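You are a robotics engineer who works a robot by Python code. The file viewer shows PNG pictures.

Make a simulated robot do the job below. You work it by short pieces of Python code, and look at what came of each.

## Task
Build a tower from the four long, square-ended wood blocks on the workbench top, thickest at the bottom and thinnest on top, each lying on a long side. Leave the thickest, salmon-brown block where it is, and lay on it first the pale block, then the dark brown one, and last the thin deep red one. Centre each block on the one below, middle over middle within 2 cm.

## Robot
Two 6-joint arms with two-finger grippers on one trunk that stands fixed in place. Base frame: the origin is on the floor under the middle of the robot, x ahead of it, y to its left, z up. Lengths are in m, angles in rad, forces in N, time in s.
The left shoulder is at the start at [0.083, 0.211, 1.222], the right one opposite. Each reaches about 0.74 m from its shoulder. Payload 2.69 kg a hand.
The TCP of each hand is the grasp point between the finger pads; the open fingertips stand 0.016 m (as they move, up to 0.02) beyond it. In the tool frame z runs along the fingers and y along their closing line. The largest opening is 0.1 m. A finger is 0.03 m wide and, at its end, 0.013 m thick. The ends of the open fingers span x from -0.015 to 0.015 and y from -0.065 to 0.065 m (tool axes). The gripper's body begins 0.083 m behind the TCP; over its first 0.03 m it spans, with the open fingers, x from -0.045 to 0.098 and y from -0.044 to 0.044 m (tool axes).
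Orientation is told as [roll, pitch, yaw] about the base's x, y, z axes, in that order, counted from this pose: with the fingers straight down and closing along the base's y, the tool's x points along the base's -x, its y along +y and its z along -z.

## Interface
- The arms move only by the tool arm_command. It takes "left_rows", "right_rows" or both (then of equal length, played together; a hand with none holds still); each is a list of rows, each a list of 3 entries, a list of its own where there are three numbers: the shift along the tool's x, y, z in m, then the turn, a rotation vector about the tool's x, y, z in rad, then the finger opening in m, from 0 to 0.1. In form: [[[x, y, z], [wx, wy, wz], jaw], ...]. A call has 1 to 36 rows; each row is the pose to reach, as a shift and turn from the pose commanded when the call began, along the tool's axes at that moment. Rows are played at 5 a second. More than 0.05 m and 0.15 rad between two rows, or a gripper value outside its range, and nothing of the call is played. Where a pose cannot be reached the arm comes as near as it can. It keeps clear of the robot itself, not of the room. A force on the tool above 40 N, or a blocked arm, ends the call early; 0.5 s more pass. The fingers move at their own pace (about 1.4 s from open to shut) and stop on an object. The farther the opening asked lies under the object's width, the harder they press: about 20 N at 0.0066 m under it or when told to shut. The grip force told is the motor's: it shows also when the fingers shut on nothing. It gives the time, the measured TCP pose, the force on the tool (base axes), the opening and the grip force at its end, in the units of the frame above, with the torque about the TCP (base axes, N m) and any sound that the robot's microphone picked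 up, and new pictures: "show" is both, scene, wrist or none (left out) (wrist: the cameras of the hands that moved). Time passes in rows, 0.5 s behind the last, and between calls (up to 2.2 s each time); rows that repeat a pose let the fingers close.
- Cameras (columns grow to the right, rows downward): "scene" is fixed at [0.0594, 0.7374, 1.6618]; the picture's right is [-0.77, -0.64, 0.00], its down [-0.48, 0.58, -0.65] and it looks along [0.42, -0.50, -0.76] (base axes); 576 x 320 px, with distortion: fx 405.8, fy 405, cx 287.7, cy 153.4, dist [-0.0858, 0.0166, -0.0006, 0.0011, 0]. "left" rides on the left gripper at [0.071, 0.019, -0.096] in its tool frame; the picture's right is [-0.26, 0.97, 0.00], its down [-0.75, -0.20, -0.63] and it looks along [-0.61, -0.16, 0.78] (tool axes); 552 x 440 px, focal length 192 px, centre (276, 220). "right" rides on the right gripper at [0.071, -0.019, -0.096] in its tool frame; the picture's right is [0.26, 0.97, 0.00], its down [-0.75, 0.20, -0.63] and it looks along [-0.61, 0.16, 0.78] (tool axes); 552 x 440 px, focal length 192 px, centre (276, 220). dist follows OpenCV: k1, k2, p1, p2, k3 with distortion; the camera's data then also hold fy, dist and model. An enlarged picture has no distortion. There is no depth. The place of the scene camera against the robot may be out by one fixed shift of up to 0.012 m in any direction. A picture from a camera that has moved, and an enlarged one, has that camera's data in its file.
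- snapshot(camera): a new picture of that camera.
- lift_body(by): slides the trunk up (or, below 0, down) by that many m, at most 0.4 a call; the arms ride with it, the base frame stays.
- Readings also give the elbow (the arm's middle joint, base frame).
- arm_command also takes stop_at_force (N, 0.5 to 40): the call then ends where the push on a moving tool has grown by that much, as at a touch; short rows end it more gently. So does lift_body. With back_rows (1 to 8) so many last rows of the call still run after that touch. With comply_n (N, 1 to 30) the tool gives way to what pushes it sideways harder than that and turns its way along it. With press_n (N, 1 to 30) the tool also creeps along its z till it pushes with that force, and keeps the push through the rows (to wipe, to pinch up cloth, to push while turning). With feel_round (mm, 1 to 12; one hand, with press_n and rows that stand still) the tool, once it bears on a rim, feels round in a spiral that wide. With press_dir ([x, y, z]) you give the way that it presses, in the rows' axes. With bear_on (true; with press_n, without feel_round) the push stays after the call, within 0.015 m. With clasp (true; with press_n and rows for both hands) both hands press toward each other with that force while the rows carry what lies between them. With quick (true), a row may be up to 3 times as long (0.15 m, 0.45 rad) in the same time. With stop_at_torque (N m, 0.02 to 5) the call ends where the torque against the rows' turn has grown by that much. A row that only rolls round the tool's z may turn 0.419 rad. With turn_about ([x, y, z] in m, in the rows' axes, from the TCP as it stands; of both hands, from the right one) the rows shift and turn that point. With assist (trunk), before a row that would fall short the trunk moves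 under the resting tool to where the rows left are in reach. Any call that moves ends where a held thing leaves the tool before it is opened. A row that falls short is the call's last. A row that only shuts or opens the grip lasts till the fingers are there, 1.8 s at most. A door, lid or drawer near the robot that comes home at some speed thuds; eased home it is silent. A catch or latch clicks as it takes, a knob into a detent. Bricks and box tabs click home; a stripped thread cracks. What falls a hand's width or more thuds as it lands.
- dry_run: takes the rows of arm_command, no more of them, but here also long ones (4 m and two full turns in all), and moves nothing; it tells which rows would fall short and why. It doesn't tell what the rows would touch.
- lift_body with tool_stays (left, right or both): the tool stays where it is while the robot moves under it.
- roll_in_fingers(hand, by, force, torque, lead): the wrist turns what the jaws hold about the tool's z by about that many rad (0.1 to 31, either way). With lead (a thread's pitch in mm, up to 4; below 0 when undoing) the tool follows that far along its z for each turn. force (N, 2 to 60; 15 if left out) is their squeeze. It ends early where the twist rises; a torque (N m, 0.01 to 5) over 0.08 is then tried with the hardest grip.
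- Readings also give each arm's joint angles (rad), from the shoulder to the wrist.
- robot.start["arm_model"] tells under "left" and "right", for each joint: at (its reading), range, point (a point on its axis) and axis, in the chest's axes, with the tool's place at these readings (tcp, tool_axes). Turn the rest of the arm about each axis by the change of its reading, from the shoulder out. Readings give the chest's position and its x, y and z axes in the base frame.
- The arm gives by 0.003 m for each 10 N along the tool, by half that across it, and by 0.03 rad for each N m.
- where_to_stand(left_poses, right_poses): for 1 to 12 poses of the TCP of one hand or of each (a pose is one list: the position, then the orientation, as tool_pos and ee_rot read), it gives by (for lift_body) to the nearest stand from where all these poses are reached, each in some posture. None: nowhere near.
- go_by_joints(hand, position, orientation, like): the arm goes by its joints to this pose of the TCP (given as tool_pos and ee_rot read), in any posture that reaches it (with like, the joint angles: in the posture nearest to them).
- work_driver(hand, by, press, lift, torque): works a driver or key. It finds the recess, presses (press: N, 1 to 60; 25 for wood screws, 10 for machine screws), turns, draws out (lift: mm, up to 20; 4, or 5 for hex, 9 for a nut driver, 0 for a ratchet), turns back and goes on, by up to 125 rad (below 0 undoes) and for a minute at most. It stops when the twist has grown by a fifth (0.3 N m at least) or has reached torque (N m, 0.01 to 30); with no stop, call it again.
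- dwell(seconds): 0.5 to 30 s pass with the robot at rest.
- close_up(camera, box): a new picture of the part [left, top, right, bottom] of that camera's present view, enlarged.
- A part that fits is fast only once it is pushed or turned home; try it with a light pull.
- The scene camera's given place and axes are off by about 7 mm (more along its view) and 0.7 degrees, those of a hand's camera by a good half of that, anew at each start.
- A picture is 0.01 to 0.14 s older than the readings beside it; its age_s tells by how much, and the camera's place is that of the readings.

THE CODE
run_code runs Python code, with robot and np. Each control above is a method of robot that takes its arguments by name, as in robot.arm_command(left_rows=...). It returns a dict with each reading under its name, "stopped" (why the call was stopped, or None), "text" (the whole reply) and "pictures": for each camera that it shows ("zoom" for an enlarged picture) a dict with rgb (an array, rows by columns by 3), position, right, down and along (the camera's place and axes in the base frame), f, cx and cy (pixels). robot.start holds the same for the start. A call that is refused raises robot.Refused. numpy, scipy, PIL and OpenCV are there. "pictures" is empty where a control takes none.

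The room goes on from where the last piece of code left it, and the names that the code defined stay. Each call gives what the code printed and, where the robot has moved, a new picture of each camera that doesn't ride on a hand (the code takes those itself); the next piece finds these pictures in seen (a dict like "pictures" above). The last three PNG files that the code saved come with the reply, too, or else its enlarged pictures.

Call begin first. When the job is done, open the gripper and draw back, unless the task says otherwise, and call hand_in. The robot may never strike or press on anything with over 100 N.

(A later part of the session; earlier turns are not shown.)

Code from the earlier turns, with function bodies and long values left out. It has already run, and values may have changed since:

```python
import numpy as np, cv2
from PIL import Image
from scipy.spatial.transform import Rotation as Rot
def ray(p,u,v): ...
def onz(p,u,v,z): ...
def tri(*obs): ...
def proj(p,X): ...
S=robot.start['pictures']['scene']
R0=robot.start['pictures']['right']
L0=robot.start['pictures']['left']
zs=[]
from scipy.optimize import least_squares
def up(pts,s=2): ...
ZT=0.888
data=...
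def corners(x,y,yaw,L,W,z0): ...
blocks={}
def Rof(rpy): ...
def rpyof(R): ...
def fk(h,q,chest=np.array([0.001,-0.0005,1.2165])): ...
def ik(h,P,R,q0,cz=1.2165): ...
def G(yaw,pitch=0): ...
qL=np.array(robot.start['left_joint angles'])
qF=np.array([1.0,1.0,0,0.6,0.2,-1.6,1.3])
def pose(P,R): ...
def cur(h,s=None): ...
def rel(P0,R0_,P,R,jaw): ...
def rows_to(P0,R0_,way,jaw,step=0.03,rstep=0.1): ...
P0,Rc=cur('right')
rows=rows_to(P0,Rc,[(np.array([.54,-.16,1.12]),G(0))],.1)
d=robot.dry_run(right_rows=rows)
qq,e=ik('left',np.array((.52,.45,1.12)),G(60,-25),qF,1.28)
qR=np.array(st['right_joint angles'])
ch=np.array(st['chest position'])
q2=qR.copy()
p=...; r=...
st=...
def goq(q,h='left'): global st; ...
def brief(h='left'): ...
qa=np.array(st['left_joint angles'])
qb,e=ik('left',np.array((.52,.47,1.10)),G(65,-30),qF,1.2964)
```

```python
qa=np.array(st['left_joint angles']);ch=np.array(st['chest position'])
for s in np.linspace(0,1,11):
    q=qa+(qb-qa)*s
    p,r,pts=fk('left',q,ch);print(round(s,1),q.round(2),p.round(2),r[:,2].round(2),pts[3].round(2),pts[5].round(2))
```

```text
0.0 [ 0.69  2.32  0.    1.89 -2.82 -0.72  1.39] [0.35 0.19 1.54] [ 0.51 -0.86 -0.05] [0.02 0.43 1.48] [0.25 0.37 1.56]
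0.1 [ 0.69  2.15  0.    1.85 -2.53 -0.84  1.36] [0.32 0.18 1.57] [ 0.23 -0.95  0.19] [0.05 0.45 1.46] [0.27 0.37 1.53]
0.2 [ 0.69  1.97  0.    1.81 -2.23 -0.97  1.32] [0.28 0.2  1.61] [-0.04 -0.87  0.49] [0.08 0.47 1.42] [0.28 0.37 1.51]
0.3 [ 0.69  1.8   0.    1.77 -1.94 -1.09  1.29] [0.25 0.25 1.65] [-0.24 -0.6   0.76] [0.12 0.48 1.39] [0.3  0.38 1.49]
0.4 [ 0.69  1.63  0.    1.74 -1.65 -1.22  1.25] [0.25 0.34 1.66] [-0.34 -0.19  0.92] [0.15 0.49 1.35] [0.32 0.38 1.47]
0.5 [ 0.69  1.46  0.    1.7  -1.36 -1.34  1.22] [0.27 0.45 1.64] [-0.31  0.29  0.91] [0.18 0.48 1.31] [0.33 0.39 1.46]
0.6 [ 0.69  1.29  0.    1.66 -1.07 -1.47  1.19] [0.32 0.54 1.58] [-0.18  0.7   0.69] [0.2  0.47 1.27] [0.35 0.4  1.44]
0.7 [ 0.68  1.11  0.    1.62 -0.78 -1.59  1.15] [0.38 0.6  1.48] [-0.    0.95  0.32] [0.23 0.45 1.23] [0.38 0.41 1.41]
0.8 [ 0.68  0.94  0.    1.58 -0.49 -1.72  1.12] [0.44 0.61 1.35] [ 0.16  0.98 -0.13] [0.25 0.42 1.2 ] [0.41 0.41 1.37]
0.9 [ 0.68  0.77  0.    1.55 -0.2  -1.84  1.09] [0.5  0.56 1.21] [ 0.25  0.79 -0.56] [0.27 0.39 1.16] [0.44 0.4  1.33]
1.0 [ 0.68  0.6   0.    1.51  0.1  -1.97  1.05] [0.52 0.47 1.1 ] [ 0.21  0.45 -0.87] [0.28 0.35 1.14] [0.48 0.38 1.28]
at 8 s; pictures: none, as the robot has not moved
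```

```python
W=[np.array(w) for w in [[0.69,1.7,0,1.75,-2.1,-0.6,1.3],[0.69,1.3,0,1.65,-1.1,-0.6,1.2],[0.68,0.95,0,1.55,-0.2,-0.8,1.1],[0.68,0.75,0,1.52,0.05,-1.45,1.05]]]
for w in W:
    p,r,pts=fk('left',w,ch);print('plan',p.round(2),r[:,2].round(2))
for w in W:
    try: goq(w)
    except robot.Refused as ex: print(ex);break
    if np.abs(np.array(st['left_joint angles'])-w).max()>0.2: print('other posture');break
```

```text
plan [0.37 0.26 1.63] [ 0.24 -0.59  0.77]
plan [0.45 0.44 1.62] [0.45 0.18 0.88]
plan [0.59 0.54 1.41] [0.84 0.51 0.21]
plan [0.59 0.53 1.2 ] [ 0.63  0.57 -0.53]
it found no way there; nothing moved
at 8 s; pictures: scene
```

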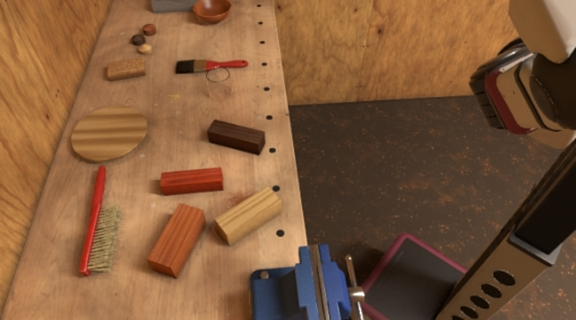

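```python
def rows_q(qs,jaw=0.1,h='left'):
    P0,Rc=cur(h);ch=np.array(st['chest position'])
    qa=np.array(st[h+'_joint angles']);rows=[]
    for qn in qs:
        n=1
        while True:
            pp=[fk(h,qa+(qn-qa)*i/n,ch) for i in range(n+1)]
            ok=all(np.linalg.norm(a[0]-b[0])<0.04 and np.linalg.norm(Rot.from_matrix(a[1].T@b[1]).as_rotvec())<0.13 for a,b in zip(pp,pp[1:]))
            if ok:break
            n+=1
        rows+=[rel(P0,Rc,p[0],p[1],jaw) for p in pp[1:]]
        qa=qn
    return rows
for k in [1,2,3]:
    rows=rows_q(W[:k]);print(len(rows))
    if len(rows)<=36: print(robot.dry_run(left_rows=rows)['text'])
s=robot.snapshot(camera='left');Image.fromarray(s['pictures']['left']['rgb']).save('left.png')
s=robot.snapshot(camera='right');Image.fromarray(s['pictures']['right']['rgb']).save('right.png')
```

```text
10
left hand would fall short: row 3 (row 3: the arm can't take that pose from this posture; short by 0.004 m and 0.07 rad; another posture of the arm reaches the last pose; with assist the robot looks for a place from which the rows are in reach)
21
left hand would fall short: row 3 (row 3: the arm can't take that pose from this posture; short by 0.004 m and 0.07 rad; another posture of the arm reaches the last pose; with assist the robot looks for a place from which the rows are in reach)
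31
left hand would fall short: row 3, 26 (row 3: the arm can't take that pose from this posture; short by 0.004 m and 0.07 rad; another posture of the arm reaches the last pose; with assist the robot looks for a place from which the rows are in reach)
at 8 s; pictures: scene, left.png, right.png
```

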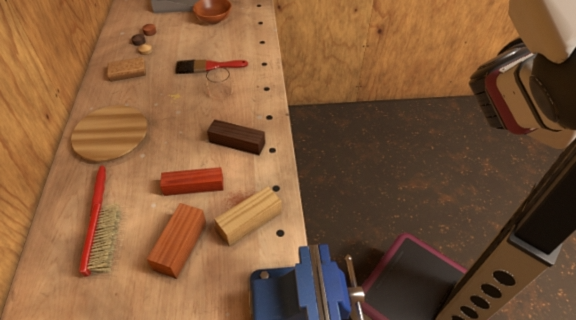

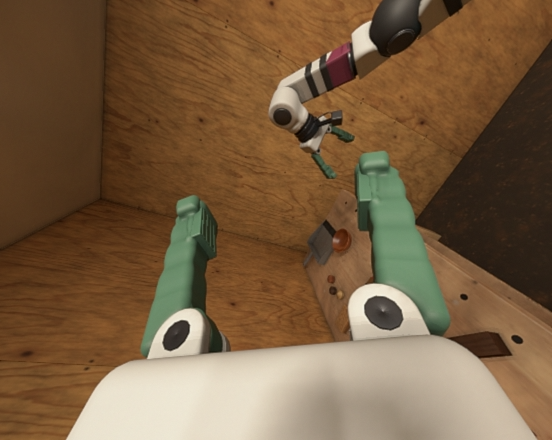

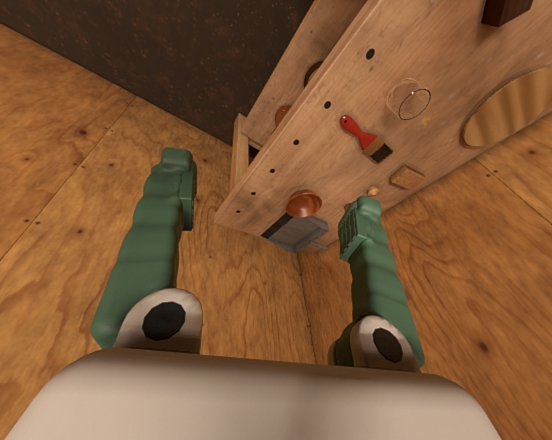

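```python
def detJ(q,h='left'):
    p0,r0,_=fk(h,q);J=[]
    for i in [0,1,3,4,5,6]:
        qq=np.array(q,float);qq[i]+=1e-5;p,r,_=fk(h,qq);J.append(np.r_[p-p0,Rot.from_matrix(r@r0.T).as_rotvec()]/1e-5)
    return np.linalg.det(np.array(J))
print([round(detJ(w),4) for w in [qL,qa]+W+[qb,qF,np.array([0.29,0.53,0,1.75,0.3,-1.97,1.42]),np.array([0.76,0.17,0,1.07,0.04,-1.5,0.5])]])
for w in [W[3],W[2],W[1]]:
    try:
        goq(w);break
    except robot.Refused as ex: print(ex)
```

```text
[np.float64(0.0072), np.float64(-0.0017), np.float64(0.0042), np.float64(0.005), np.float64(0.0111), np.float64(0.019), np.float64(0.0191), np.float64(0.0083), np.float64(0.0165), np.float64(0.0236)]
t 11.8 None P [0.5869, 0.5277, 1.2039] rot [-27.7 -53.6  75.5] F [0.1, 0.1, 0.5] T [-0.03, -0.02, -0.05] w 0.0999 0.1 q [0.681, 0.747, 0.0, 1.517, 0.044, -1.447, 1.051] cz 1.2956
at 12 s; pictures: scene
```

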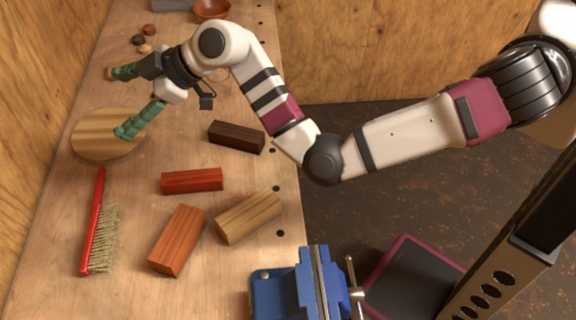

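```python
def move(way,jaw=None,h='left',step=0.03,rstep=0.1,check=True,**kw):
    global st
    P0,Rc=cur(h)
    if jaw is None: jaw=JAW
    rows=rows_to(P0,Rc,[(np.array(w[0],float),)+tuple(w[1:]) for w in way],jaw,step,rstep)
    if check:
        d=robot.dry_run(**{h+'_rows':rows})['text']
        if 'fall short' in d: print('DRY:',d);return False
    st=robot.arm_command(**{h+'_rows':rows},**kw);brief(h)
    extra=[l for l in st['text'].split('\n') if not l.startswith(('left_','right_','t:','trunk travel','chest'))]
    if extra:print(extra)
    return True
def snap(name,cam='left',scale=2):
    p=robot.snapshot(camera=cam)['pictures'][cam]
    im=Image.fromarray(p['rgb']);im.resize((im.width*scale,im.height*scale),Image.LANCZOS).save(name+'.png');return p
JAW=0.1
move([((.52,.47,1.10),G(65,-30))])
V1=snap('v1')
z=robot.close_up(camera='scene',box=[230,230,390,320])['pictures']['zoom'];ZV=z
Image.fromarray(z['rgb']).resize((1152,640),Image.LANCZOS).save('zv.png')
Image.fromarray(L0['rgb'][0:160,310:490]).resize((900,800),Image.LANCZOS).save('lv.png')
```

```text
t 13.5 None P [0.5203, 0.47, 1.1019] rot [ -0.3 -30.   64.9] F [0.4, 0.2, 0.7] T [0.03, 0.0, -0.02] w 0.0999 0.1 q [0.684, 0.602, 0.0, 1.517, 0.105, -1.972, 1.052] cz 1.2956
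["left joints allow a turn about the tool's z of: [4.014, -1.92]"]
at 13 s; pictures: scene, v1.png, zv.png, lv.png
```

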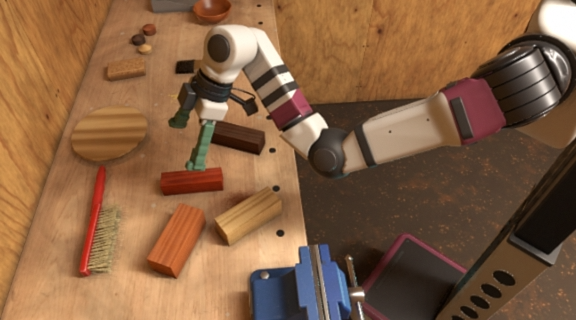

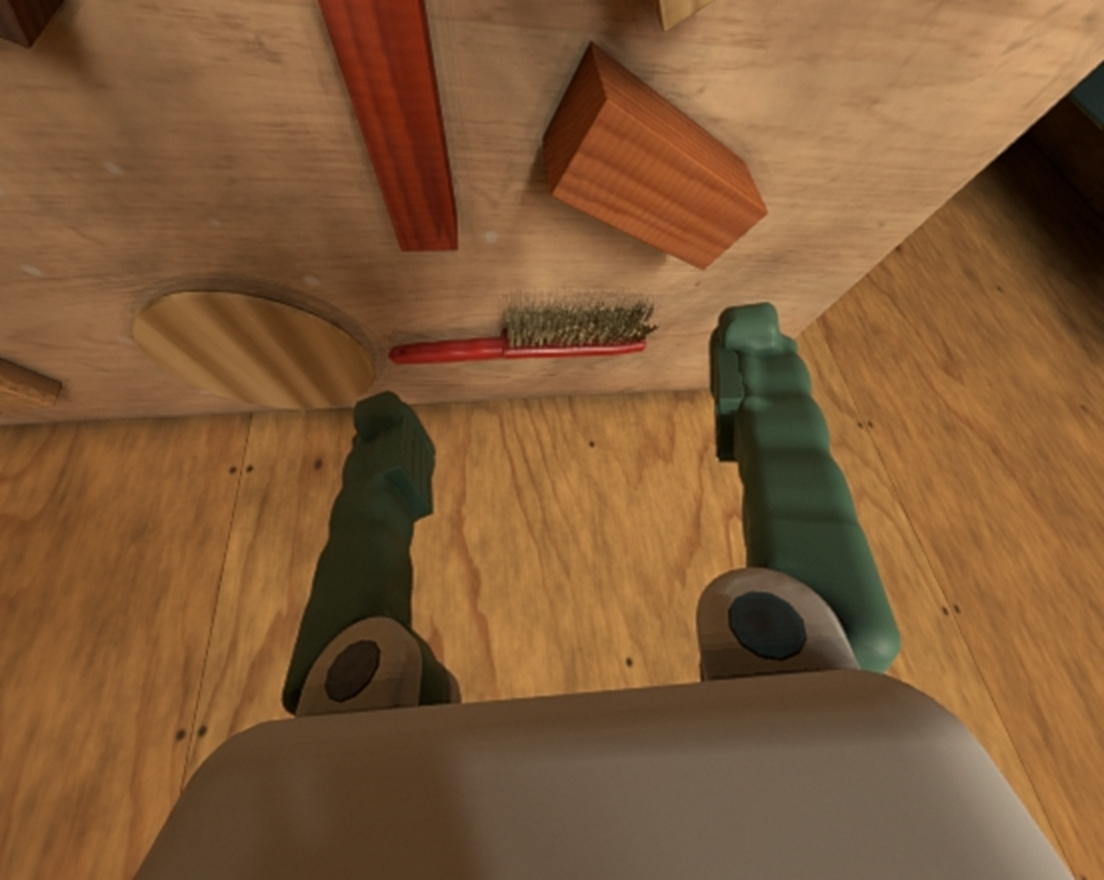

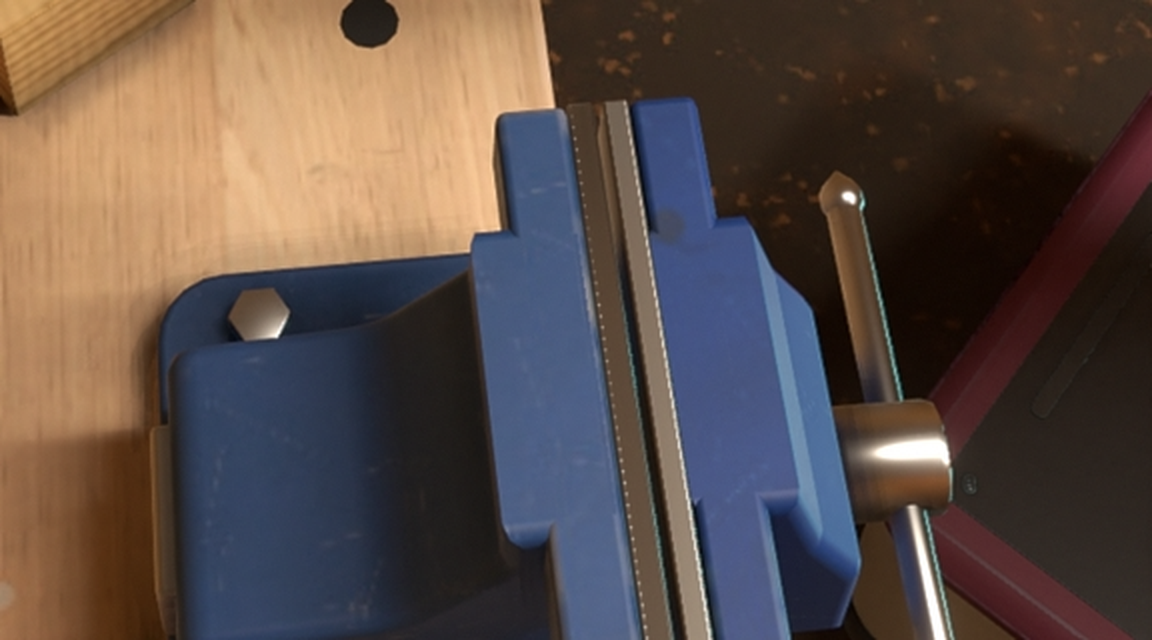

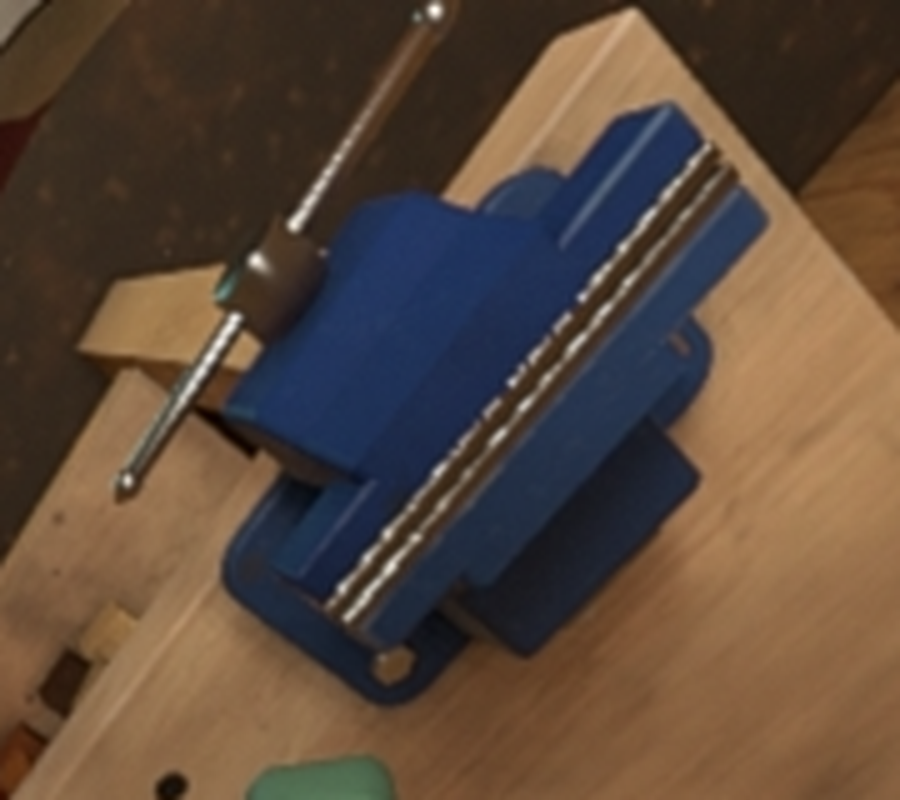

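```python
u2=lambda u,v,s=2:((u+.5)/s-.5,(v+.5)/s-.5)
print('jaw',tri((ZV,*u2(598,103)),(L0,377.2,122.6)))
print('handle',tri((ZV,*u2(840,195)),(L0,334.6,96.6)))
for a,b in [((606,98),(485,199)),((552,194),(357,160)),((767,212),(297,535)),((704,268),(157,487)),((592,42),(505,273))]:
    print(tri((V1,*u2(*a)),(zs[0],*u2(*b))))
def fitbox(p,tops,bots,q0,z0=None,fixL=None,fixW=None):
    def res(x):
        q=list(x[:5]);zz=x[5] if z0 is None else z0
        t,b=corners(*q,zz);pt=proj(p,t);pb=proj(p,b);out=[]
        for uv in tops: j=np.argmin(np.linalg.norm(pt-uv,axis=1));out+=list(pt[j]-uv)
        for uv in bots: j=np.argmin(np.linalg.norm(pb-uv,axis=1));out+=list(pb[j]-uv)
        if fixL: out.append((q[3]-fixL)*1e4)
        if fixW: out.append((q[4]-fixW)*1e4)
        out.append((x[5]-ZT)*1e-2)
        return out
    r=least_squares(res,list(q0)+[ZT]);return r.x,r.cost
print(fitbox(V1,up([(606,98),(767,212),(704,268),(552,194)]),up([(592,42),(542,147)]),blocks['salmon'],ZT))
for cz in [1.296,1.25]:
  for pt in [-15,-20,-25]:
    for n,z,yw in [('pale',.915,77),('pale',1.0,77),('salmon',.967,111)]:
        q,e=ik('left',np.r_[blocks[n][:2],z],G(yw,pt),qF,cz);p,r,pts=fk('left',q,np.array([0,0,cz]))
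        print(cz,pt,n,z,round(e,4),q.round(2),'elbow',pts[3].round(3),pts[4].round(3),'wrist',pts[5].round(3))
```

```text
jaw (array([0.2362675 , 0.44641787, 1.01534893]), [0.005921806746736725, 0.005921806746736677])
handle (array([0.18872106, 0.391807  , 0.9415581 ]), [0.005380140938178927, 0.005380140938178892])
(array([0.48465583, 0.49575376, 0.94590616]), [0.004157335433774626, 0.004157335433774703])
(array([0.53253802, 0.51495944, 0.94540123]), [0.005287429143223841, 0.00528742914322368])
(array([0.4375815 , 0.62348169, 0.94142064]), [0.00437354979485204, 0.004373549794851891])
(array([0.4856461 , 0.64263929, 0.94125048]), [0.0056513199088711556, 0.005651319908871019])
(array([0.48351143, 0.49709245, 0.89741088]), [0.003960011129863969, 0.003960011129863927])
(array([ 0.48168182,  0.5693766 , -1.19544824,  0.13274   ,  0.05142679,
        0.888     ]), np.float64(9.611196364880628))
1.296 -15 pale 0.915 0.0 [ 0.26  0.46  0.    1.62  0.21 -1.82  1.37] elbow [0.174 0.335 1.055] [0.254 0.34  1.053] wrist [0.408 0.38  1.113]
1.296 -15 pale 1.0 0.0142 [ 0.28  0.64  0.    1.86  0.45 -2.01  1.49] elbow [0.178 0.379 1.084] [0.256 0.375 1.102] wrist [0.399 0.39  1.192]
1.296 -15 salmon 0.967 0.0099 [ 0.97  0.69  0.    0.27  0.24 -1.36  1.53] elbow [0.321 0.351 1.214] [0.378 0.394 1.178] wrist [0.499 0.513 1.166]
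1.296 -20 pale 0.915 0.0 [ 0.25  0.41  0.    1.62  0.06 -1.79  1.35] elbow [0.172 0.321 1.047] [0.252 0.324 1.044] wrist [0.404 0.363 1.108]
1.296 -20 pale 1.0 0.0141 [ 0.29  0.54  0.    1.85  0.22 -2.01  1.41] elbow [0.181 0.355 1.069] [0.259 0.351 1.087] wrist [0.397 0.369 1.184]
1.296 -20 salmon 0.967 0.0086 [ 0.98  0.65  0.    0.24  0.13 -1.33  1.58] elbow [0.325 0.342 1.211] [0.382 0.383 1.173] wrist [0.506 0.499 1.161]
1.296 -25 pale 0.915 0.0 [ 0.24  0.35  0.    1.61 -0.08 -1.75  1.33] elbow [0.169 0.306 1.04 ] [0.249 0.309 1.035] wrist [0.401 0.347 1.101]
1.296 -25 pale 1.0 0.0096 [ 0.3   0.45  0.    1.84  0.02 -2.01  1.33] elbow [0.185 0.332 1.058] [0.264 0.328 1.075] wrist [0.397 0.348 1.178]
1.296 -25 salmon 0.967 0.008 [ 0.98  0.62  0.    0.22  0.03 -1.32  1.63] elbow [0.328 0.334 1.208] [0.385 0.372 1.167] wrist [0.512 0.484 1.154]
1.25 -15 pale 0.915 0.0 [ 0.29  0.53  0.    1.75  0.3  -1.97  1.42] elbow [0.182 0.352 1.022] [0.261 0.352 1.032] wrist [0.408 0.38  1.113]
1.25 -15 pale 1.0 0.0273 [ 0.27  0.87  0.    2.01  0.77 -2.01  1.67] elbow [0.165 0.427 1.08 ] [0.241 0.416 1.105] wrist [0.384 0.406 1.195]
1.25 -15 salmon 0.967 0.0027 [ 1.05  0.73  0.    0.27  0.22 -1.46  1.5 ] elbow [0.327 0.354 1.193] [0.387 0.398 1.163] wrist [0.507 0.519 1.165]
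1.25 -20 pale 0.915 0.0 [ 0.28  0.47  0.    1.75  0.13 -1.96  1.37] elbow [0.181 0.336 1.012] [0.26  0.335 1.022] wrist [0.404 0.363 1.108]
1.25 -20 pale 1.0 0.0333 [ 0.25  0.8   0.    2.03  0.6  -2.01  1.61] elbow [0.163 0.414 1.065] [0.239 0.402 1.089] wrist [0.377 0.395 1.187]
1.25 -20 salmon 0.967 0.0009 [ 1.06  0.69  0.    0.24  0.12 -1.44  1.54] elbow [0.332 0.345 1.19 ] [0.392 0.387 1.158] wrist [0.515 0.504 1.16 ]
1.25 -25 pale 0.915 0.0 [ 0.27  0.4   0.    1.75 -0.02 -1.92  1.33] elbow [0.179 0.32  1.004] [0.259 0.319 1.012] wrist [0.401 0.347 1.101]
1.25 -25 pale 1.0 0.0359 [ 0.28  0.58  0.    1.96  0.16 -2.01  1.39] elbow [0.178 0.363 1.027] [0.254 0.355 1.051] wrist [0.382 0.362 1.163]
1.25 -25 salmon 0.967 0.0 [ 1.04  0.66  0.    0.27  0.03 -1.45  1.59] elbow [0.332 0.339 1.181] [0.394 0.378 1.148] wrist [0.522 0.489 1.153]
at 13 s; pictures: none, as the robot has not moved
```

```python
st=robot.lift_body(by=0.07);brief()
PT=-22
for P in [(.47,.45,1.08),(.415,.425,1.03),(.415,.425,1.01)]:
    q,e=ik('left',np.array(P),G(77,PT),qF,st['chest position'][2]);print(P,q.round(2),round(e,4))
move([((.49,.46,1.09),G(72,-25)),((.413,.425,1.015),G(77,PT))])
V2=snap('v2')
```

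```text
t 14.9 None P [0.5198, 0.4714, 1.1705] rot [ -0.3 -30.   65. ] F [0.0, -0.3, -0.8] T [-0.01, 0.0, -0.01] w 0.0999 0.1 q [0.682, 0.604, 0.0, 1.513, 0.106, -1.969, 1.054] cz 1.368
(0.47, 0.45, 1.08) [ 0.48  0.53  0.    1.58  0.15 -1.97  1.32] 0.0
(0.415, 0.425, 1.03) [ 0.26  0.42  0.    1.78  0.05 -1.95  1.35] 0.0
(0.415, 0.425, 1.01) [ 0.24  0.39  0.    1.72  0.02 -1.88  1.34] 0.0
t 17.0 None P [0.4112, 0.4254, 1.0174] rot [  0.1 -22.   76.7] F [-0.2, 0.3, 1.2] T [-0.02, 0.01, -0.01] w 0.0999 0.0 q [0.243, 0.401, 0.0, 1.761, 0.024, -1.918, 1.342] cz 1.368
["left joints allow a turn about the tool's z of: [4.363, -1.571]"]
at 17 s; pictures: scene, v2.png
```

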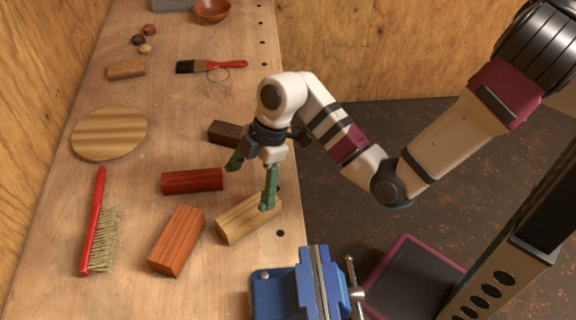

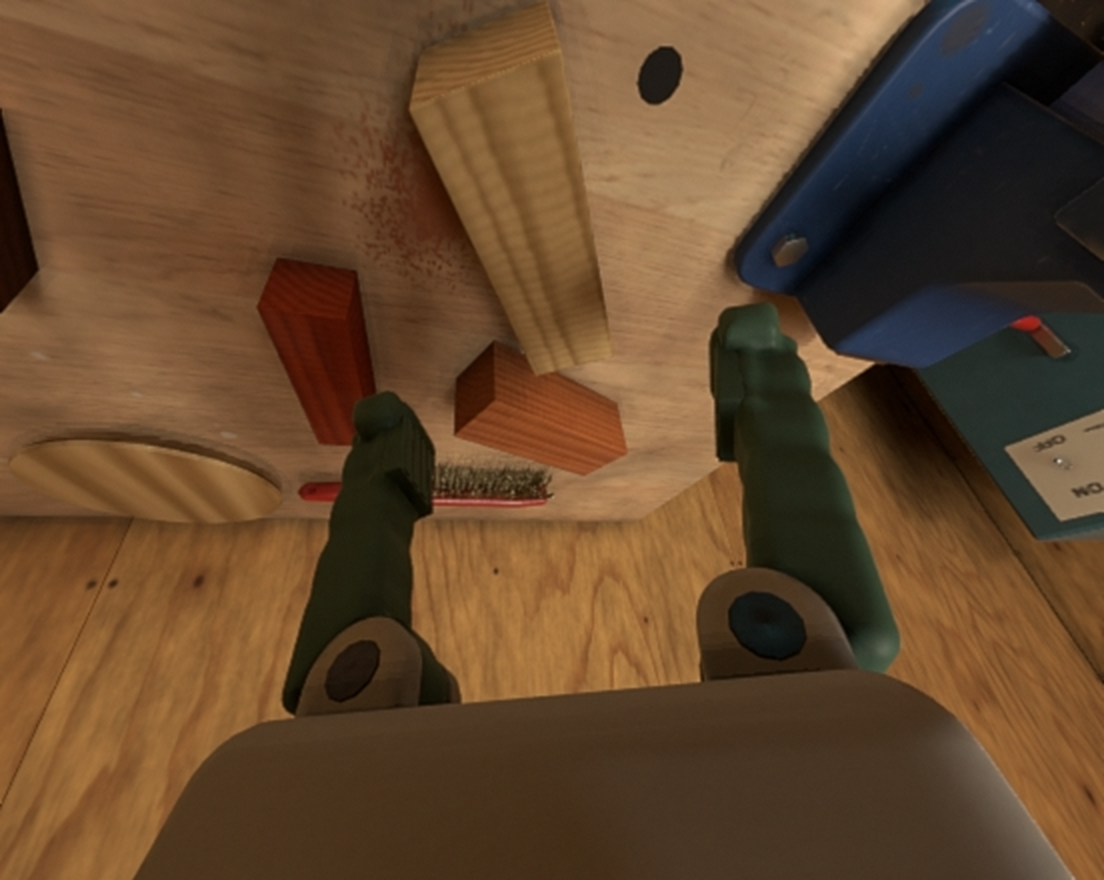

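```python
def adj(p,x):
    Rc=np.stack([p['right'],p['down'],p['along']],1);U,_,Vt=np.linalg.svd(Rc);Rc=U@Vt
    R2=Rc@Rot.from_rotvec(x[3:]).as_matrix()
    q={k:v for k,v in p.items()};q['position']=np.array(p['position'])+Rc@x[:3];q['right'],q['down'],q['along']=R2.T
    return q
OB=[('s',zs[0],'salmon',data['salmon'][1],data['salmon'][2]),('s',zs[0],'pale',data['pale'][1],data['pale'][2]),
('s',zs[1],'dark',data['dark'][1],data['dark'][2]),('s',zs[1],'red',up([(162,445),(589,405),(154,541)]),data['red'][2]),
('l',V1,'salmon',up([(606,98),(767,212),(704,268),(552,194)]),up([(592,42),(542,147)])),
('l',V1,'red',up([(401,250),(458,249)]),[]),
('l',V2,'pale',up([(411,110),(560,52),(611,356),(535,375)]),up([(420,50),(548,2)])),
('l',V2,'red',up([(258,306),(318,443)]),up([(278,258),(357,271)])),
('l',V2,'salmon',up([(455,434),(495,400),(626,451),(586,474)]),up([(495,340),(457,377)]))]
PO=[[('s',zs[0],u2(926,331)),('l',V2,u2(660,75)),('r',R0,(539,55)),('l',L0,(344,157))],
[('s',zs[0],u2(902,76)),('r',R0,(444,103))],[('s',zs[1],u2(949,286)),('r',R0,(369,140))],[('s',zs[1],u2(927,55)),('r',R0,(308.5,171))],
[('s',zs[0],u2(201,177)),('l',V1,u2(491,237))],[('s',zs[1],u2(27,325)),('l',V1,u2(311,281)),('l',V2,u2(228,435))],
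[('s',zs[1],u2(301,160)),('l',V1,u2(114,168))],[('s',zs[1],u2(282,17)),('l',V1,u2(31,271))]]
names=['salmon','pale','dark','red']
def BA(OB,PO,verbose=True):
    pts0=[onz(o[0][1],*o[0][2],ZT)[:2] for o in PO]
    x0=np.r_[ZT,np.zeros(18),np.concatenate([blocks[n] for n in names]),np.concatenate(pts0)]
    def res(x):
        zt=x[0];C={'s':x[1:7],'l':x[7:13],'r':x[13:19]};B=dict(zip(names,x[19:39].reshape(4,5)));Pp=x[39:].reshape(-1,2);out=[]
        for c,p,n,tops,bots in OB:
            pp=adj(p,C[c]);t,b=corners(*B[n],zt);sg=1.0 if p['f']>400 else 0.6
            for X,uvs in((t,tops),(b,bots)):
                pr=proj(pp,X)
                for uv in uvs: j=np.argmin(np.linalg.norm(pr-uv,axis=1));out+=list((pr[j]-uv)/sg)
        for P,o in zip(Pp,PO):
            for c,p,uv in o: out+=list((proj(adj(p,C[c]),np.r_[P,zt])[0]-uv)/(1.0 if p['f']>400 else 0.6))
        out+=list(C['s']/np.r_[.007,.007,.01,[.009]*3])+list(C['l']/np.r_[[.003]*3,[.006]*3])+list(C['r']/np.r_[[.003]*3,[.006]*3])
        return np.array(out)
    r=least_squares(res,x0,loss='soft_l1',x_scale=0.01)
    x=r.x;cov=np.linalg.inv(r.jac.T@r.jac);sd=np.sqrt(np.diag(cov))
    print('cost',r.cost,len(r.fun),'max',np.abs(r.fun).max(),'zt',x[0],sd[0])
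    C={'s':x[1:7],'l':x[7:13],'r':x[13:19]};B=dict(zip(names,x[19:39].reshape(4,5)))
    for k in C:print(k,C[k].round(4))
    for i,n in enumerate(names):print(n,B[n].round(4),np.degrees(B[n][2]).round(1),sd[19+5*i:21+5*i].round(4))
    return x[0],C,B
zt,C,B=BA(OB,PO)
```

```text
cost 98.7235043426488 152 max 38.551473153549054 zt 0.8778240053471534 0.003745971252069764
s [-0.0006  0.0142 -0.0014  0.0022  0.0045  0.0017]
l [-0.0007 -0.0002 -0.0024 -0.0052 -0.0087 -0.0033]
r [ 0.0007  0.0005  0.0014 -0.0029  0.0004 -0.0036]
salmon [ 0.4852  0.5745 -1.2072  0.1388  0.0529] -69.2 [0.0014 0.0025]
pale [0.4139 0.4359 1.3392 0.1382 0.0487] 76.7 [0.0014 0.0019]
dark [0.599  0.2842 0.3684 0.1384 0.0437] 21.1 [0.0018 0.0017]
red [0.5813 0.4501 0.8061 0.1388 0.0386] 46.2 [0.0015 0.0021]
at 17 s; pictures: none, as the robot has not moved
```

```python
for o in PO:
    print([onz(adj(p,C[c]),*uv,zt)[:2].round(4) for c,p,uv in o])
for c,p,n,tops,bots in OB:
    t,b=corners(*B[n],zt);pp=adj(p,C[c])
    print(c,n,[round(float(np.linalg.norm(proj(pp,X)-uv,axis=1).min()),1) for X,uvs in((t,tops),(b,bots)) for uv in uvs])
```

```text
[array([0.3432, 0.4155]), array([0.343 , 0.4145]), array([0.3431, 0.4152]), array([0.3433, 0.4149])]
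[array([0.4279, 0.3304]), array([0.4279, 0.3306])]
[array([0.5126, 0.2454]), array([0.5119, 0.2446])]
[array([0.5975, 0.1603]), array([0.5978, 0.1598])]
[array([0.6124, 0.547 ]), array([0.613 , 0.5468])]
[array([0.7549, 0.4693]), array([0.7556, 0.469 ]), array([0.754 , 0.4685])]
[array([0.742 , 0.3529]), array([0.7414, 0.3523])]
[array([0.8077, 0.306 ]), array([0.8835, 0.3242])]
s salmon [0.7, 0.5, 0.1, 0.6, 0.7, 0.3]
s pale [0.4, 0.8, 0.7, 1.6, 1.7, 0.3]
s dark [0.5, 0.7, 0.6, 1.0, 0.3, 0.0, 0.8]
s red [0.7, 0.7, 1.0, 0.3, 1.0]
l salmon [1.2, 0.1, 0.3, 0.0, 1.1, 4.6]
l red [0.4, 0.4]
l pale [0.4, 0.2, 0.7, 0.3, 1.3, 1.0]
l red [0.5, 0.8, 0.3, 0.4]
l salmon [0.3, 0.4, 1.1, 0.7, 0.7, 0.5]
at 17 s; pictures: none, as the robot has not moved
```

```python
PO=PO[:-1];OB[4]=('l',V1,'salmon',OB[4][3],OB[4][4][:1])
zt,C,B=BA(OB,PO)
blocks.update({k:v.copy() for k,v in B.items()})
b=B['pale'];yw=np.degrees(b[2])
move([((b[0],b[1],0.975),G(yw,PT))])
move([((b[0],b[1],zt+0.036),G(yw,PT))],step=0.01,stop_at_force=4)
V3=snap('v3')
```

```text
cost 20.97468463556337 146 max 1.998198174175861 zt 0.8782596161382653 0.0037613782425794653
s [-0.0018  0.014  -0.001   0.002   0.006   0.0018]
l [-0.0006 -0.0003 -0.0024 -0.0059 -0.0084 -0.004 ]
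r [ 0.0011  0.0002  0.0014 -0.0025  0.0004 -0.003 ]
salmon [ 0.4851  0.5743 -1.2084  0.1387  0.0528] -69.2 [0.0014 0.0025]
pale [0.4138 0.4358 1.3394 0.1381 0.0485] 76.7 [0.0014 0.0019]
dark [0.5984 0.2842 0.3681 0.1382 0.0437] 21.1 [0.0018 0.0017]
red [0.5809 0.45   0.8055 0.1386 0.0386] 46.2 [0.0015 0.0021]
t 17.8 None P [0.4125, 0.4368, 0.9744] rot [  0.4 -21.9  76.8] F [-0.9, 0.3, -0.3] T [-0.03, 0.0, -0.02] w 0.0999 0.1 q [0.216, 0.384, 0.0, 1.609, 0.007, -1.745, 1.339] cz 1.3664
["left joints allow a turn about the tool's z of: [4.363, -1.571]"]
t 21.4 None P [0.4163, 0.4341, 0.9142] rot [ -0.4 -22.   77.1] F [-0.3, -0.2, 0.2] T [0.01, 0.03, 0.02] w 0.0999 0.0 q [0.213, 0.318, 0.0, 1.374, -0.056, -1.494, 1.354] cz 1.3664
["left joints allow a turn about the tool's z of: [4.363, -1.571]"]
at 21 s; pictures: scene, v3.png
```

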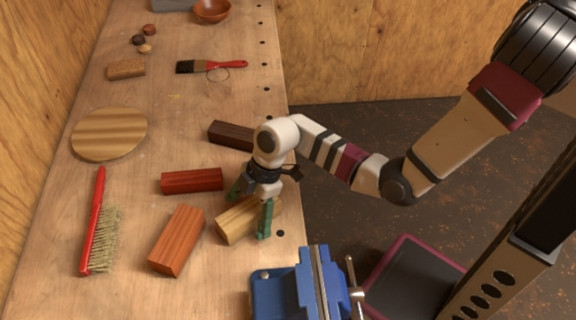

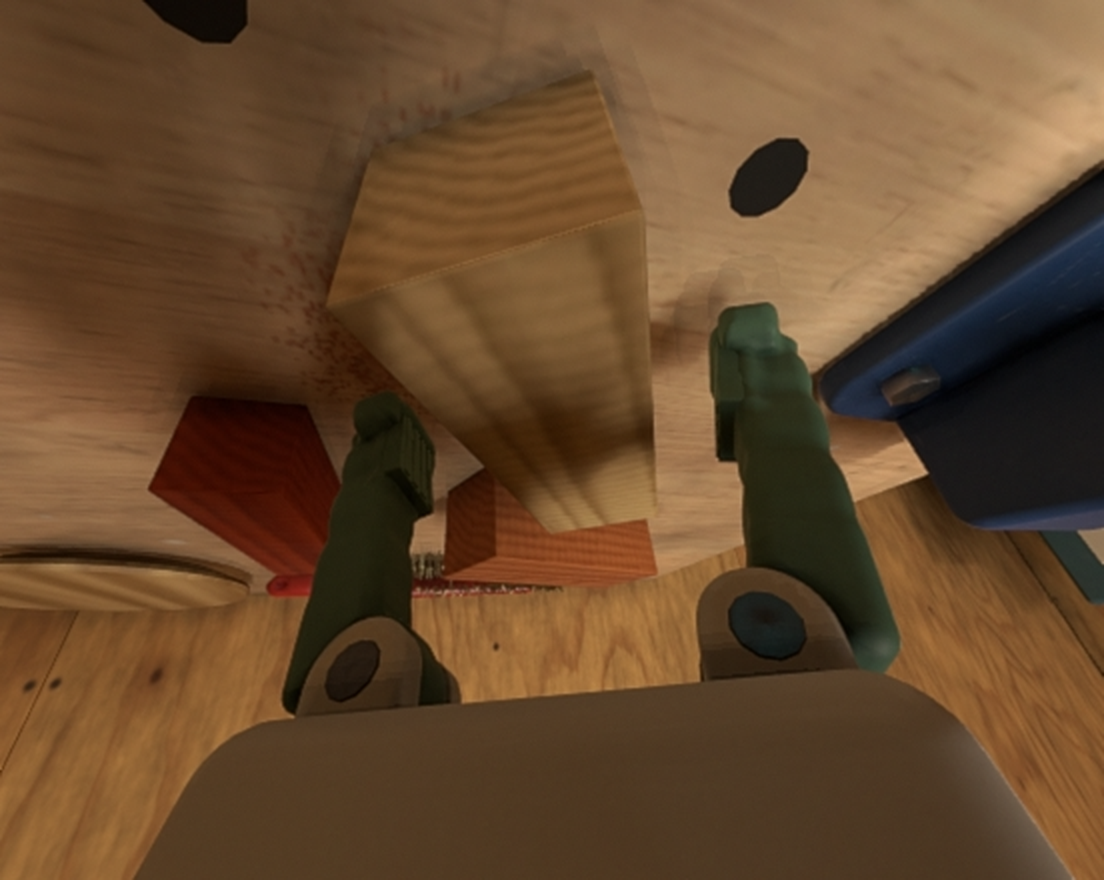

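```python
OB+=[('l',V3,'pale',up([(327,306),(643,208),(656,516),(551,533)]),up([(373,148),(592,69)])),
('l',V3,'red',up([(149,488)]),up([(191,396),(307,405)])),
('l',V3,'salmon',up([(444,574),(495,556),(656,574)]),up([(448,492)]))]
PO[0].append(('l',V3,u2(769,177)))
zt,C,B=BA(OB,PO)
P,R=cur('left');b=B['pale']
print('block centre in tool',R.T@(np.r_[b[:2],zt+b[4]/2]-P))
```

```text
cost 61.94041098867349 174 max 6.248960043682672 zt 0.8768660498334893 0.0029091377628631203
s [-0.0033  0.0176 -0.0036  0.0029  0.0088  0.0015]
l [ 0.0031  0.003   0.0006  0.0121 -0.0119 -0.0042]
r [ 0.0014 -0.0009  0.0005  0.0001  0.0019 -0.0027]
salmon [ 0.4828  0.5762 -1.2095  0.1387  0.0527] -69.3 [0.0014 0.0019]
pale [0.4111 0.4376 1.3411 0.1382 0.0496] 76.8 [0.0014 0.0016]
dark [0.5959 0.2853 0.3682 0.1383 0.0438] 21.1 [0.0016 0.0016]
red [0.5786 0.4517 0.8093 0.1381 0.0389] 46.4 [0.0014 0.0017]
block centre in tool [0.00256853 0.00592602 0.01244701]
at 21 s; pictures: none, as the robot has not moved
```

```python
SZ={'salmon':(.1385,.0528),'pale':(.1383,.0485),'dark':(.1383,.0437),'red':(.1385,.0386)}
def pnp(p,n,tops,bots,c0,yaw0):
    L,W=SZ[n];t,b=corners(0,0,0,L,W,-W/2)
    def res(x):
        Rb=Rot.from_rotvec(x[3:]).as_matrix()@Rot.from_euler('z',yaw0).as_matrix();out=[]
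        for X,uvs in((t,tops),(b,bots)):
            pr=proj(p,X@Rb.T+x[:3])
            for uv in uvs: j=np.argmin(np.linalg.norm(pr-uv,axis=1));out+=list(pr[j]-uv)
        return out
    r=least_squares(res,np.r_[c0,0,0,0],x_scale=.01);x=r.x
    Rb=Rot.from_rotvec(x[3:]).as_matrix()@Rot.from_euler('z',yaw0).as_matrix()
    return x[:3],Rb,np.abs(r.fun).max()
for Vv,o in [(V2,OB[6]),(V3,OB[9])]:
    c,Rb,e=pnp(Vv,'pale',o[3],o[4],np.r_[b[:2],zt+.024],b[2])
    print(c.round(4),Rot.from_matrix(Rb).as_euler('xyz',degrees=True).round(1),e,'tool',(R.T@(c-P)).round(4))
print(R.T@(V3['position']-P))
```

```text
[0.4122 0.438  0.9015] [ 0.5  0.4 76.8] 0.835065643268365 tool [0.0021 0.005  0.0129]
[0.4114 0.4351 0.9017] [ 0.2 -0.2 77.1] 1.0545597842357495 tool [0.0048 0.005  0.0115]
[ 0.07119751  0.01923479 -0.09577483]
at 21 s; pictures: none, as the robot has not moved
```

```python
def grip(j,n=3,h='left'):
    global st,JAW
    JAW=j
    st=robot.arm_command(**{h+'_rows':[[[0,0,0],[0,0,0],float(j)]]*n});brief(h)
move([((.4125,.436,.910),G(77,PT))],step=0.005,stop_at_force=5)
grip(0.06,2);grip(0.038,4)
GP=cur('left')
V4=snap('v4')
```

```text
t 22.2 None P [0.4123, 0.4357, 0.9092] rot [ -0.1 -22.3  76.8] F [-0.5, 0.2, -0.3] T [0.0, -0.03, -0.02] w 0.0999 0.1 q [0.204, 0.314, 0.0, 1.365, -0.066, -1.482, 1.354] cz 1.3664
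["left joints allow a turn about the tool's z of: [4.363, -1.571]"]
t 23.6 None P [0.4124, 0.4358, 0.9091] rot [ -0.1 -22.3  76.8] F [0.1, -0.5, -1.7] T [0.03, 0.01, 0.01] w 0.0601 0.0 q [0.206, 0.314, 0.0, 1.363, -0.066, -1.482, 1.354] cz 1.3664
t 25.2 None P [0.4127, 0.4358, 0.9089] rot [ -0.1 -22.3  76.8] F [0.2, -0.2, 1.2] T [0.11, 0.0, -0.02] w 0.05 20.3 q [0.206, 0.314, 0.0, 1.361, -0.066, -1.48, 1.354] cz 1.3664
at 25 s; pictures: scene, v4.png
```

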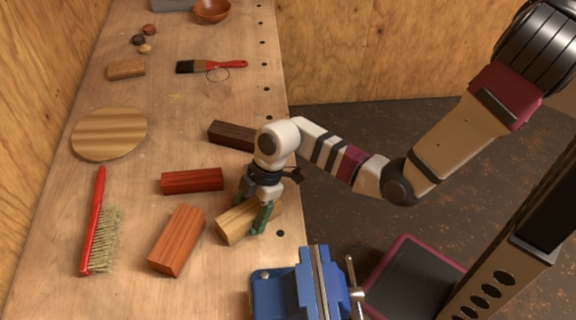

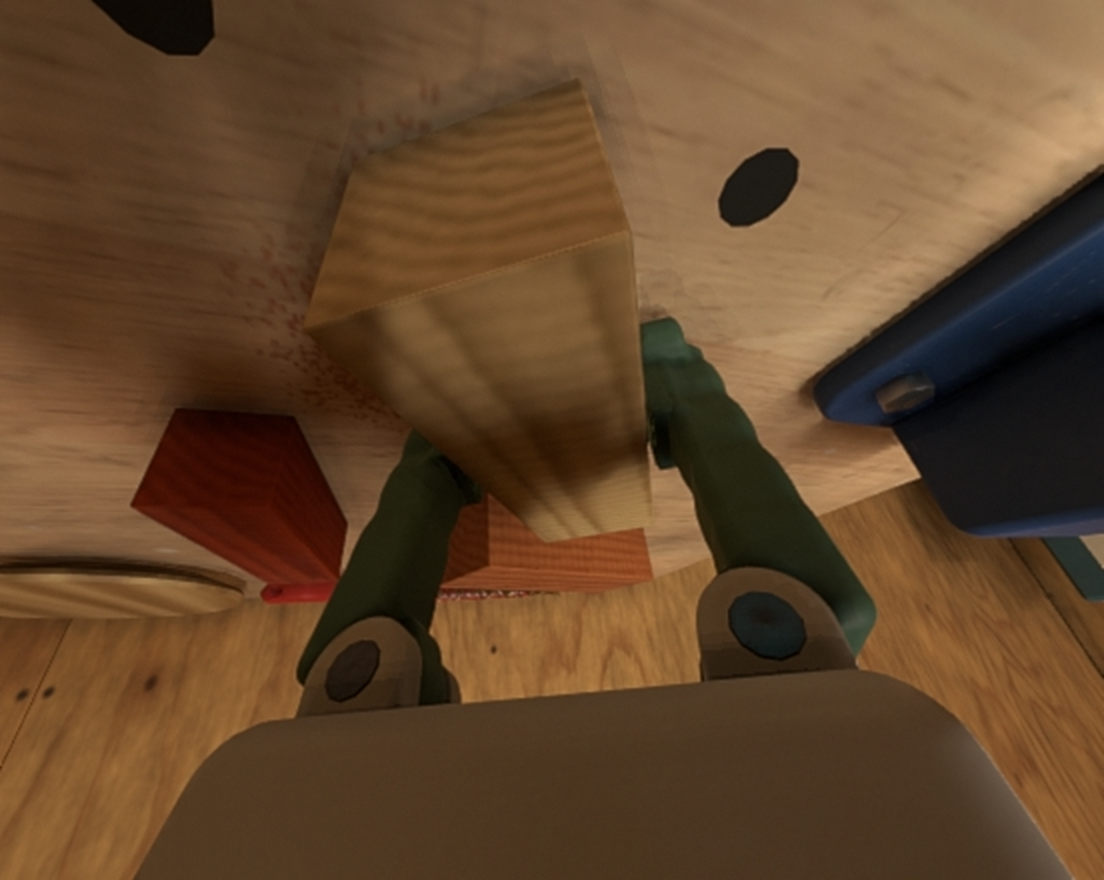

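```python
move([((.4127,.4358,1.0),G(76.8,-22.3))],step=0.02)
V5=snap('v5')
for P,yw in [((.47,.52,1.0),95),((.475,.53,1.0),95),((.48,.55,1.0),95),((.483,.575,1.0),111),((.483,.575,.962),111),((.483,.575,1.06),111),((.483,.575,1.10),111)]:
    o=[]
    for cz in [1.366,1.3,1.25,1.22,1.19]:
        q,e=ik('left',np.array(P),G(yw,PT),qF,cz);o.append(f"{cz}: e{e*1000:.0f} el{q[3]:.2f} j6 {q[5]:.2f}")
    print(P,yw,' | '.join(o))
```

```text
t 26.6 None P [0.4132, 0.4367, 1.0023] rot [ -0.1 -22.3  76.8] F [0.3, -0.7, -1.0] T [-0.03, 0.0, 0.01] w 0.05 20.3 q [0.229, 0.417, 0.0, 1.696, 0.037, -1.836, 1.344] cz 1.3664
["left joints allow a turn about the tool's z of: [4.363, -1.571]"]
(0.47, 0.52, 1.0) 95 1.366: e0 el1.01 j6 -1.60 | 1.3: e0 el1.21 j6 -1.83 | 1.25: e0 el1.31 j6 -1.97 | 1.22: e9 el1.31 j6 -2.01 | 1.19: e23 el1.25 j6 -2.01
(0.475, 0.53, 1.0) 95 1.366: e0 el0.91 j6 -1.55 | 1.3: e0 el1.14 j6 -1.79 | 1.25: e0 el1.23 j6 -1.93 | 1.22: e0 el1.27 j6 -2.01 | 1.19: e14 el1.21 j6 -2.01
(0.48, 0.55, 1.0) 95 1.366: e0 el0.74 j6 -1.45 | 1.3: e0 el1.00 j6 -1.71 | 1.25: e0 el1.11 j6 -1.85 | 1.22: e0 el1.14 j6 -1.93 | 1.19: e0 el1.16 j6 -2.00
(0.483, 0.575, 1.0) 111 1.366: e13 el0.24 j6 -1.24 | 1.3: e0 el0.32 j6 -1.44 | 1.25: e0 el0.63 j6 -1.70 | 1.22: e0 el0.69 j6 -1.79 | 1.19: e0 el0.72 j6 -1.85
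(0.483, 0.575, 0.962) 111 1.366: e24 el0.23 j6 -1.14 | 1.3: e7 el0.24 j6 -1.31 | 1.25: e0 el0.46 j6 -1.54 | 1.22: e0 el0.60 j6 -1.67 | 1.19: e0 el0.68 j6 -1.77
(0.483, 0.575, 1.06) 111 1.366: e1 el0.24 j6 -1.39 | 1.3: e0 el0.65 j6 -1.73 | 1.25: e0 el0.72 j6 -1.85 | 1.22: e0 el0.71 j6 -1.91 | 1.19: e0 el0.67 j6 -1.94
(0.483, 0.575, 1.1) 111 1.366: e0 el0.57 j6 -1.64 | 1.3: e0 el0.71 j6 -1.83 | 1.25: e0 el0.70 j6 -1.92 | 1.22: e0 el0.65 j6 -1.94 | 1.19: e0 el0.55 j6 -1.94
at 27 s; pictures: scene, v5.png
```

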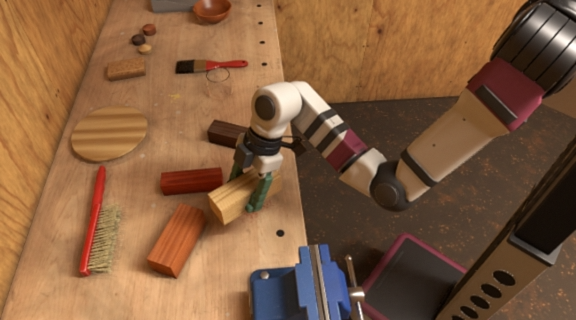

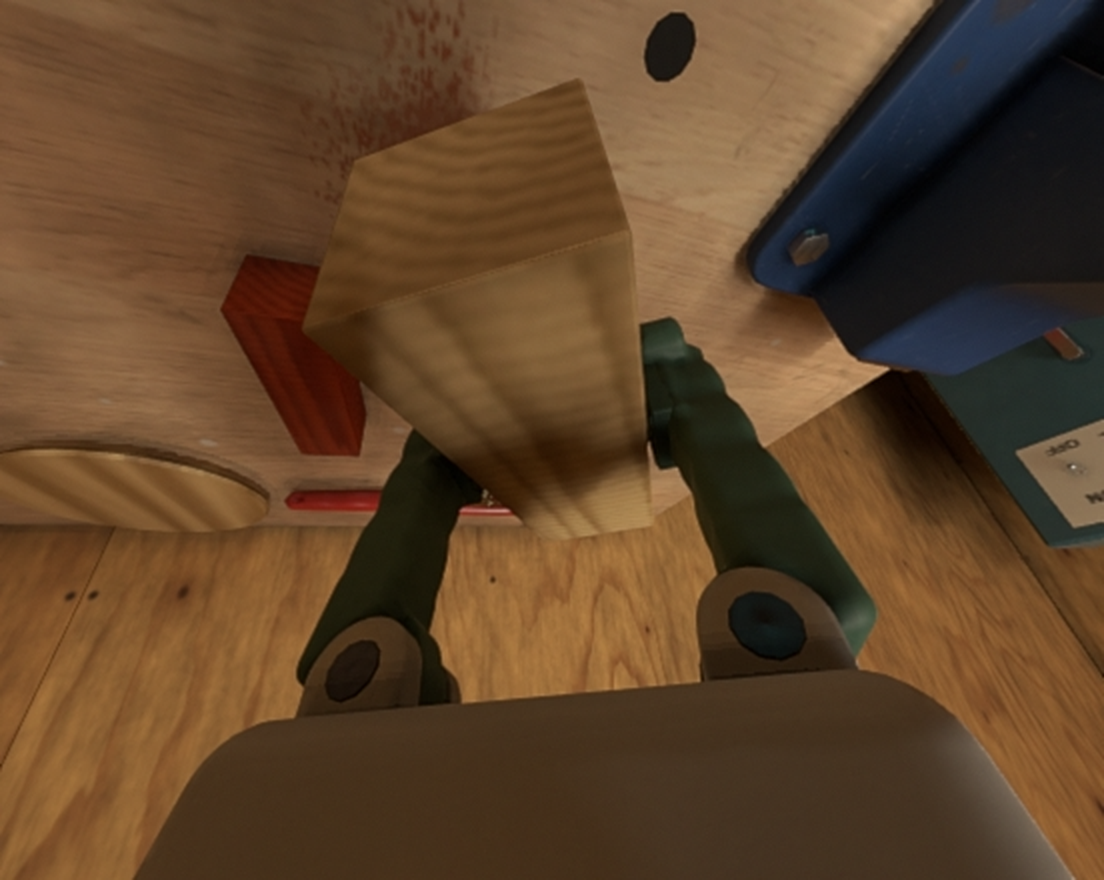

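```python
cP,RbP,e=pnp(V4,'pale',up([(304,330),(631,231),(652,525),(546,542)]),up([(355,160),(580,79)]),np.r_[.412,.436,.9016],np.radians(77))
offP=GP[1].T@(cP-GP[0]);print(cP,Rot.from_matrix(RbP).as_euler('xyz',degrees=True),e,offP)
q,e=ik('left',np.array((.48,.55,1.0)),G(95,-22.3),qF,1.225);print(fk('left',q,np.array([0,0,1.225]))[2][3:5])
if move([((.48,.55,1.0),G(95,-22.3))],step=0.02,rstep=0.06):
    st=robot.lift_body(by=-0.14,tool_stays='left');brief()
```

```text
[0.40977934 0.4362635  0.90124121] [-0.11163702 -0.19537049 77.05977136] 0.8048906931932436 [0.00310267 0.00295646 0.00700249]
[[0.27434385 0.38479629 1.10181218]
 [0.35048119 0.40873917 1.10948253]]
t 28.7 None P [0.4799, 0.5496, 0.9979] rot [  0.5 -22.3  94.9] F [0.5, 0.1, -1.2] T [0.0, -0.02, 0.01] w 0.05 20.3 q [0.686, 0.59, 0.0, 0.707, 0.129, -1.438, 1.443] cz 1.3664
["left joints allow a turn about the tool's z of: [4.363, -1.571]"]
t 31.4 None P [0.4806, 0.5488, 0.9977] rot [  0.5 -22.3  94.9] F [1.1, 0.4, -1.9] T [0.0, 0.01, 0.02] w 0.05 19.5 q [0.73, 0.749, 0.0, 1.124, 0.248, -1.906, 1.421] cz 1.2301
at 31 s; pictures: scene
```

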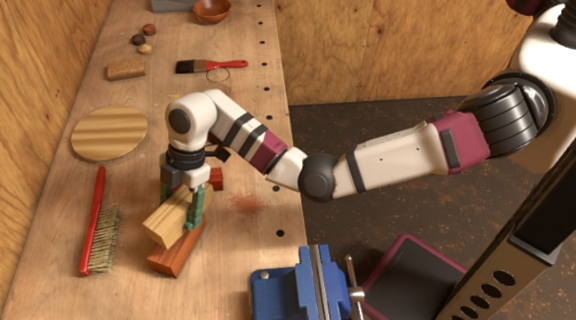

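```python
move([((.484,.575,.995),G(110.8,-22.3)),((.484,.575,.972),G(110.8,-22.3))],step=0.012,rstep=0.05)
def zoom(name,box,cam='scene'):
    z=robot.close_up(camera=cam,box=box)['pictures']['zoom'];im=Image.fromarray(z['rgb'])
    im.resize((im.width*2,im.height*2),Image.LANCZOS).save(name+'.png');return z
Z1=zoom('z1',[100,180,260,285])
V6=snap('v6')
```

```text
t 33.6 None P [0.4818, 0.5754, 0.9715] rot [ -0.3 -22.2 110.9] F [0.1, -0.4, -2.5] T [0.01, -0.01, -0.02] w 0.05 19.9 q [0.904, 0.728, 0.0, 0.641, 0.154, -1.688, 1.569] cz 1.2301
["left joints allow a turn about the tool's z of: [4.538, -1.396]"]
at 34 s; pictures: scene, z1.png, v6.png
```

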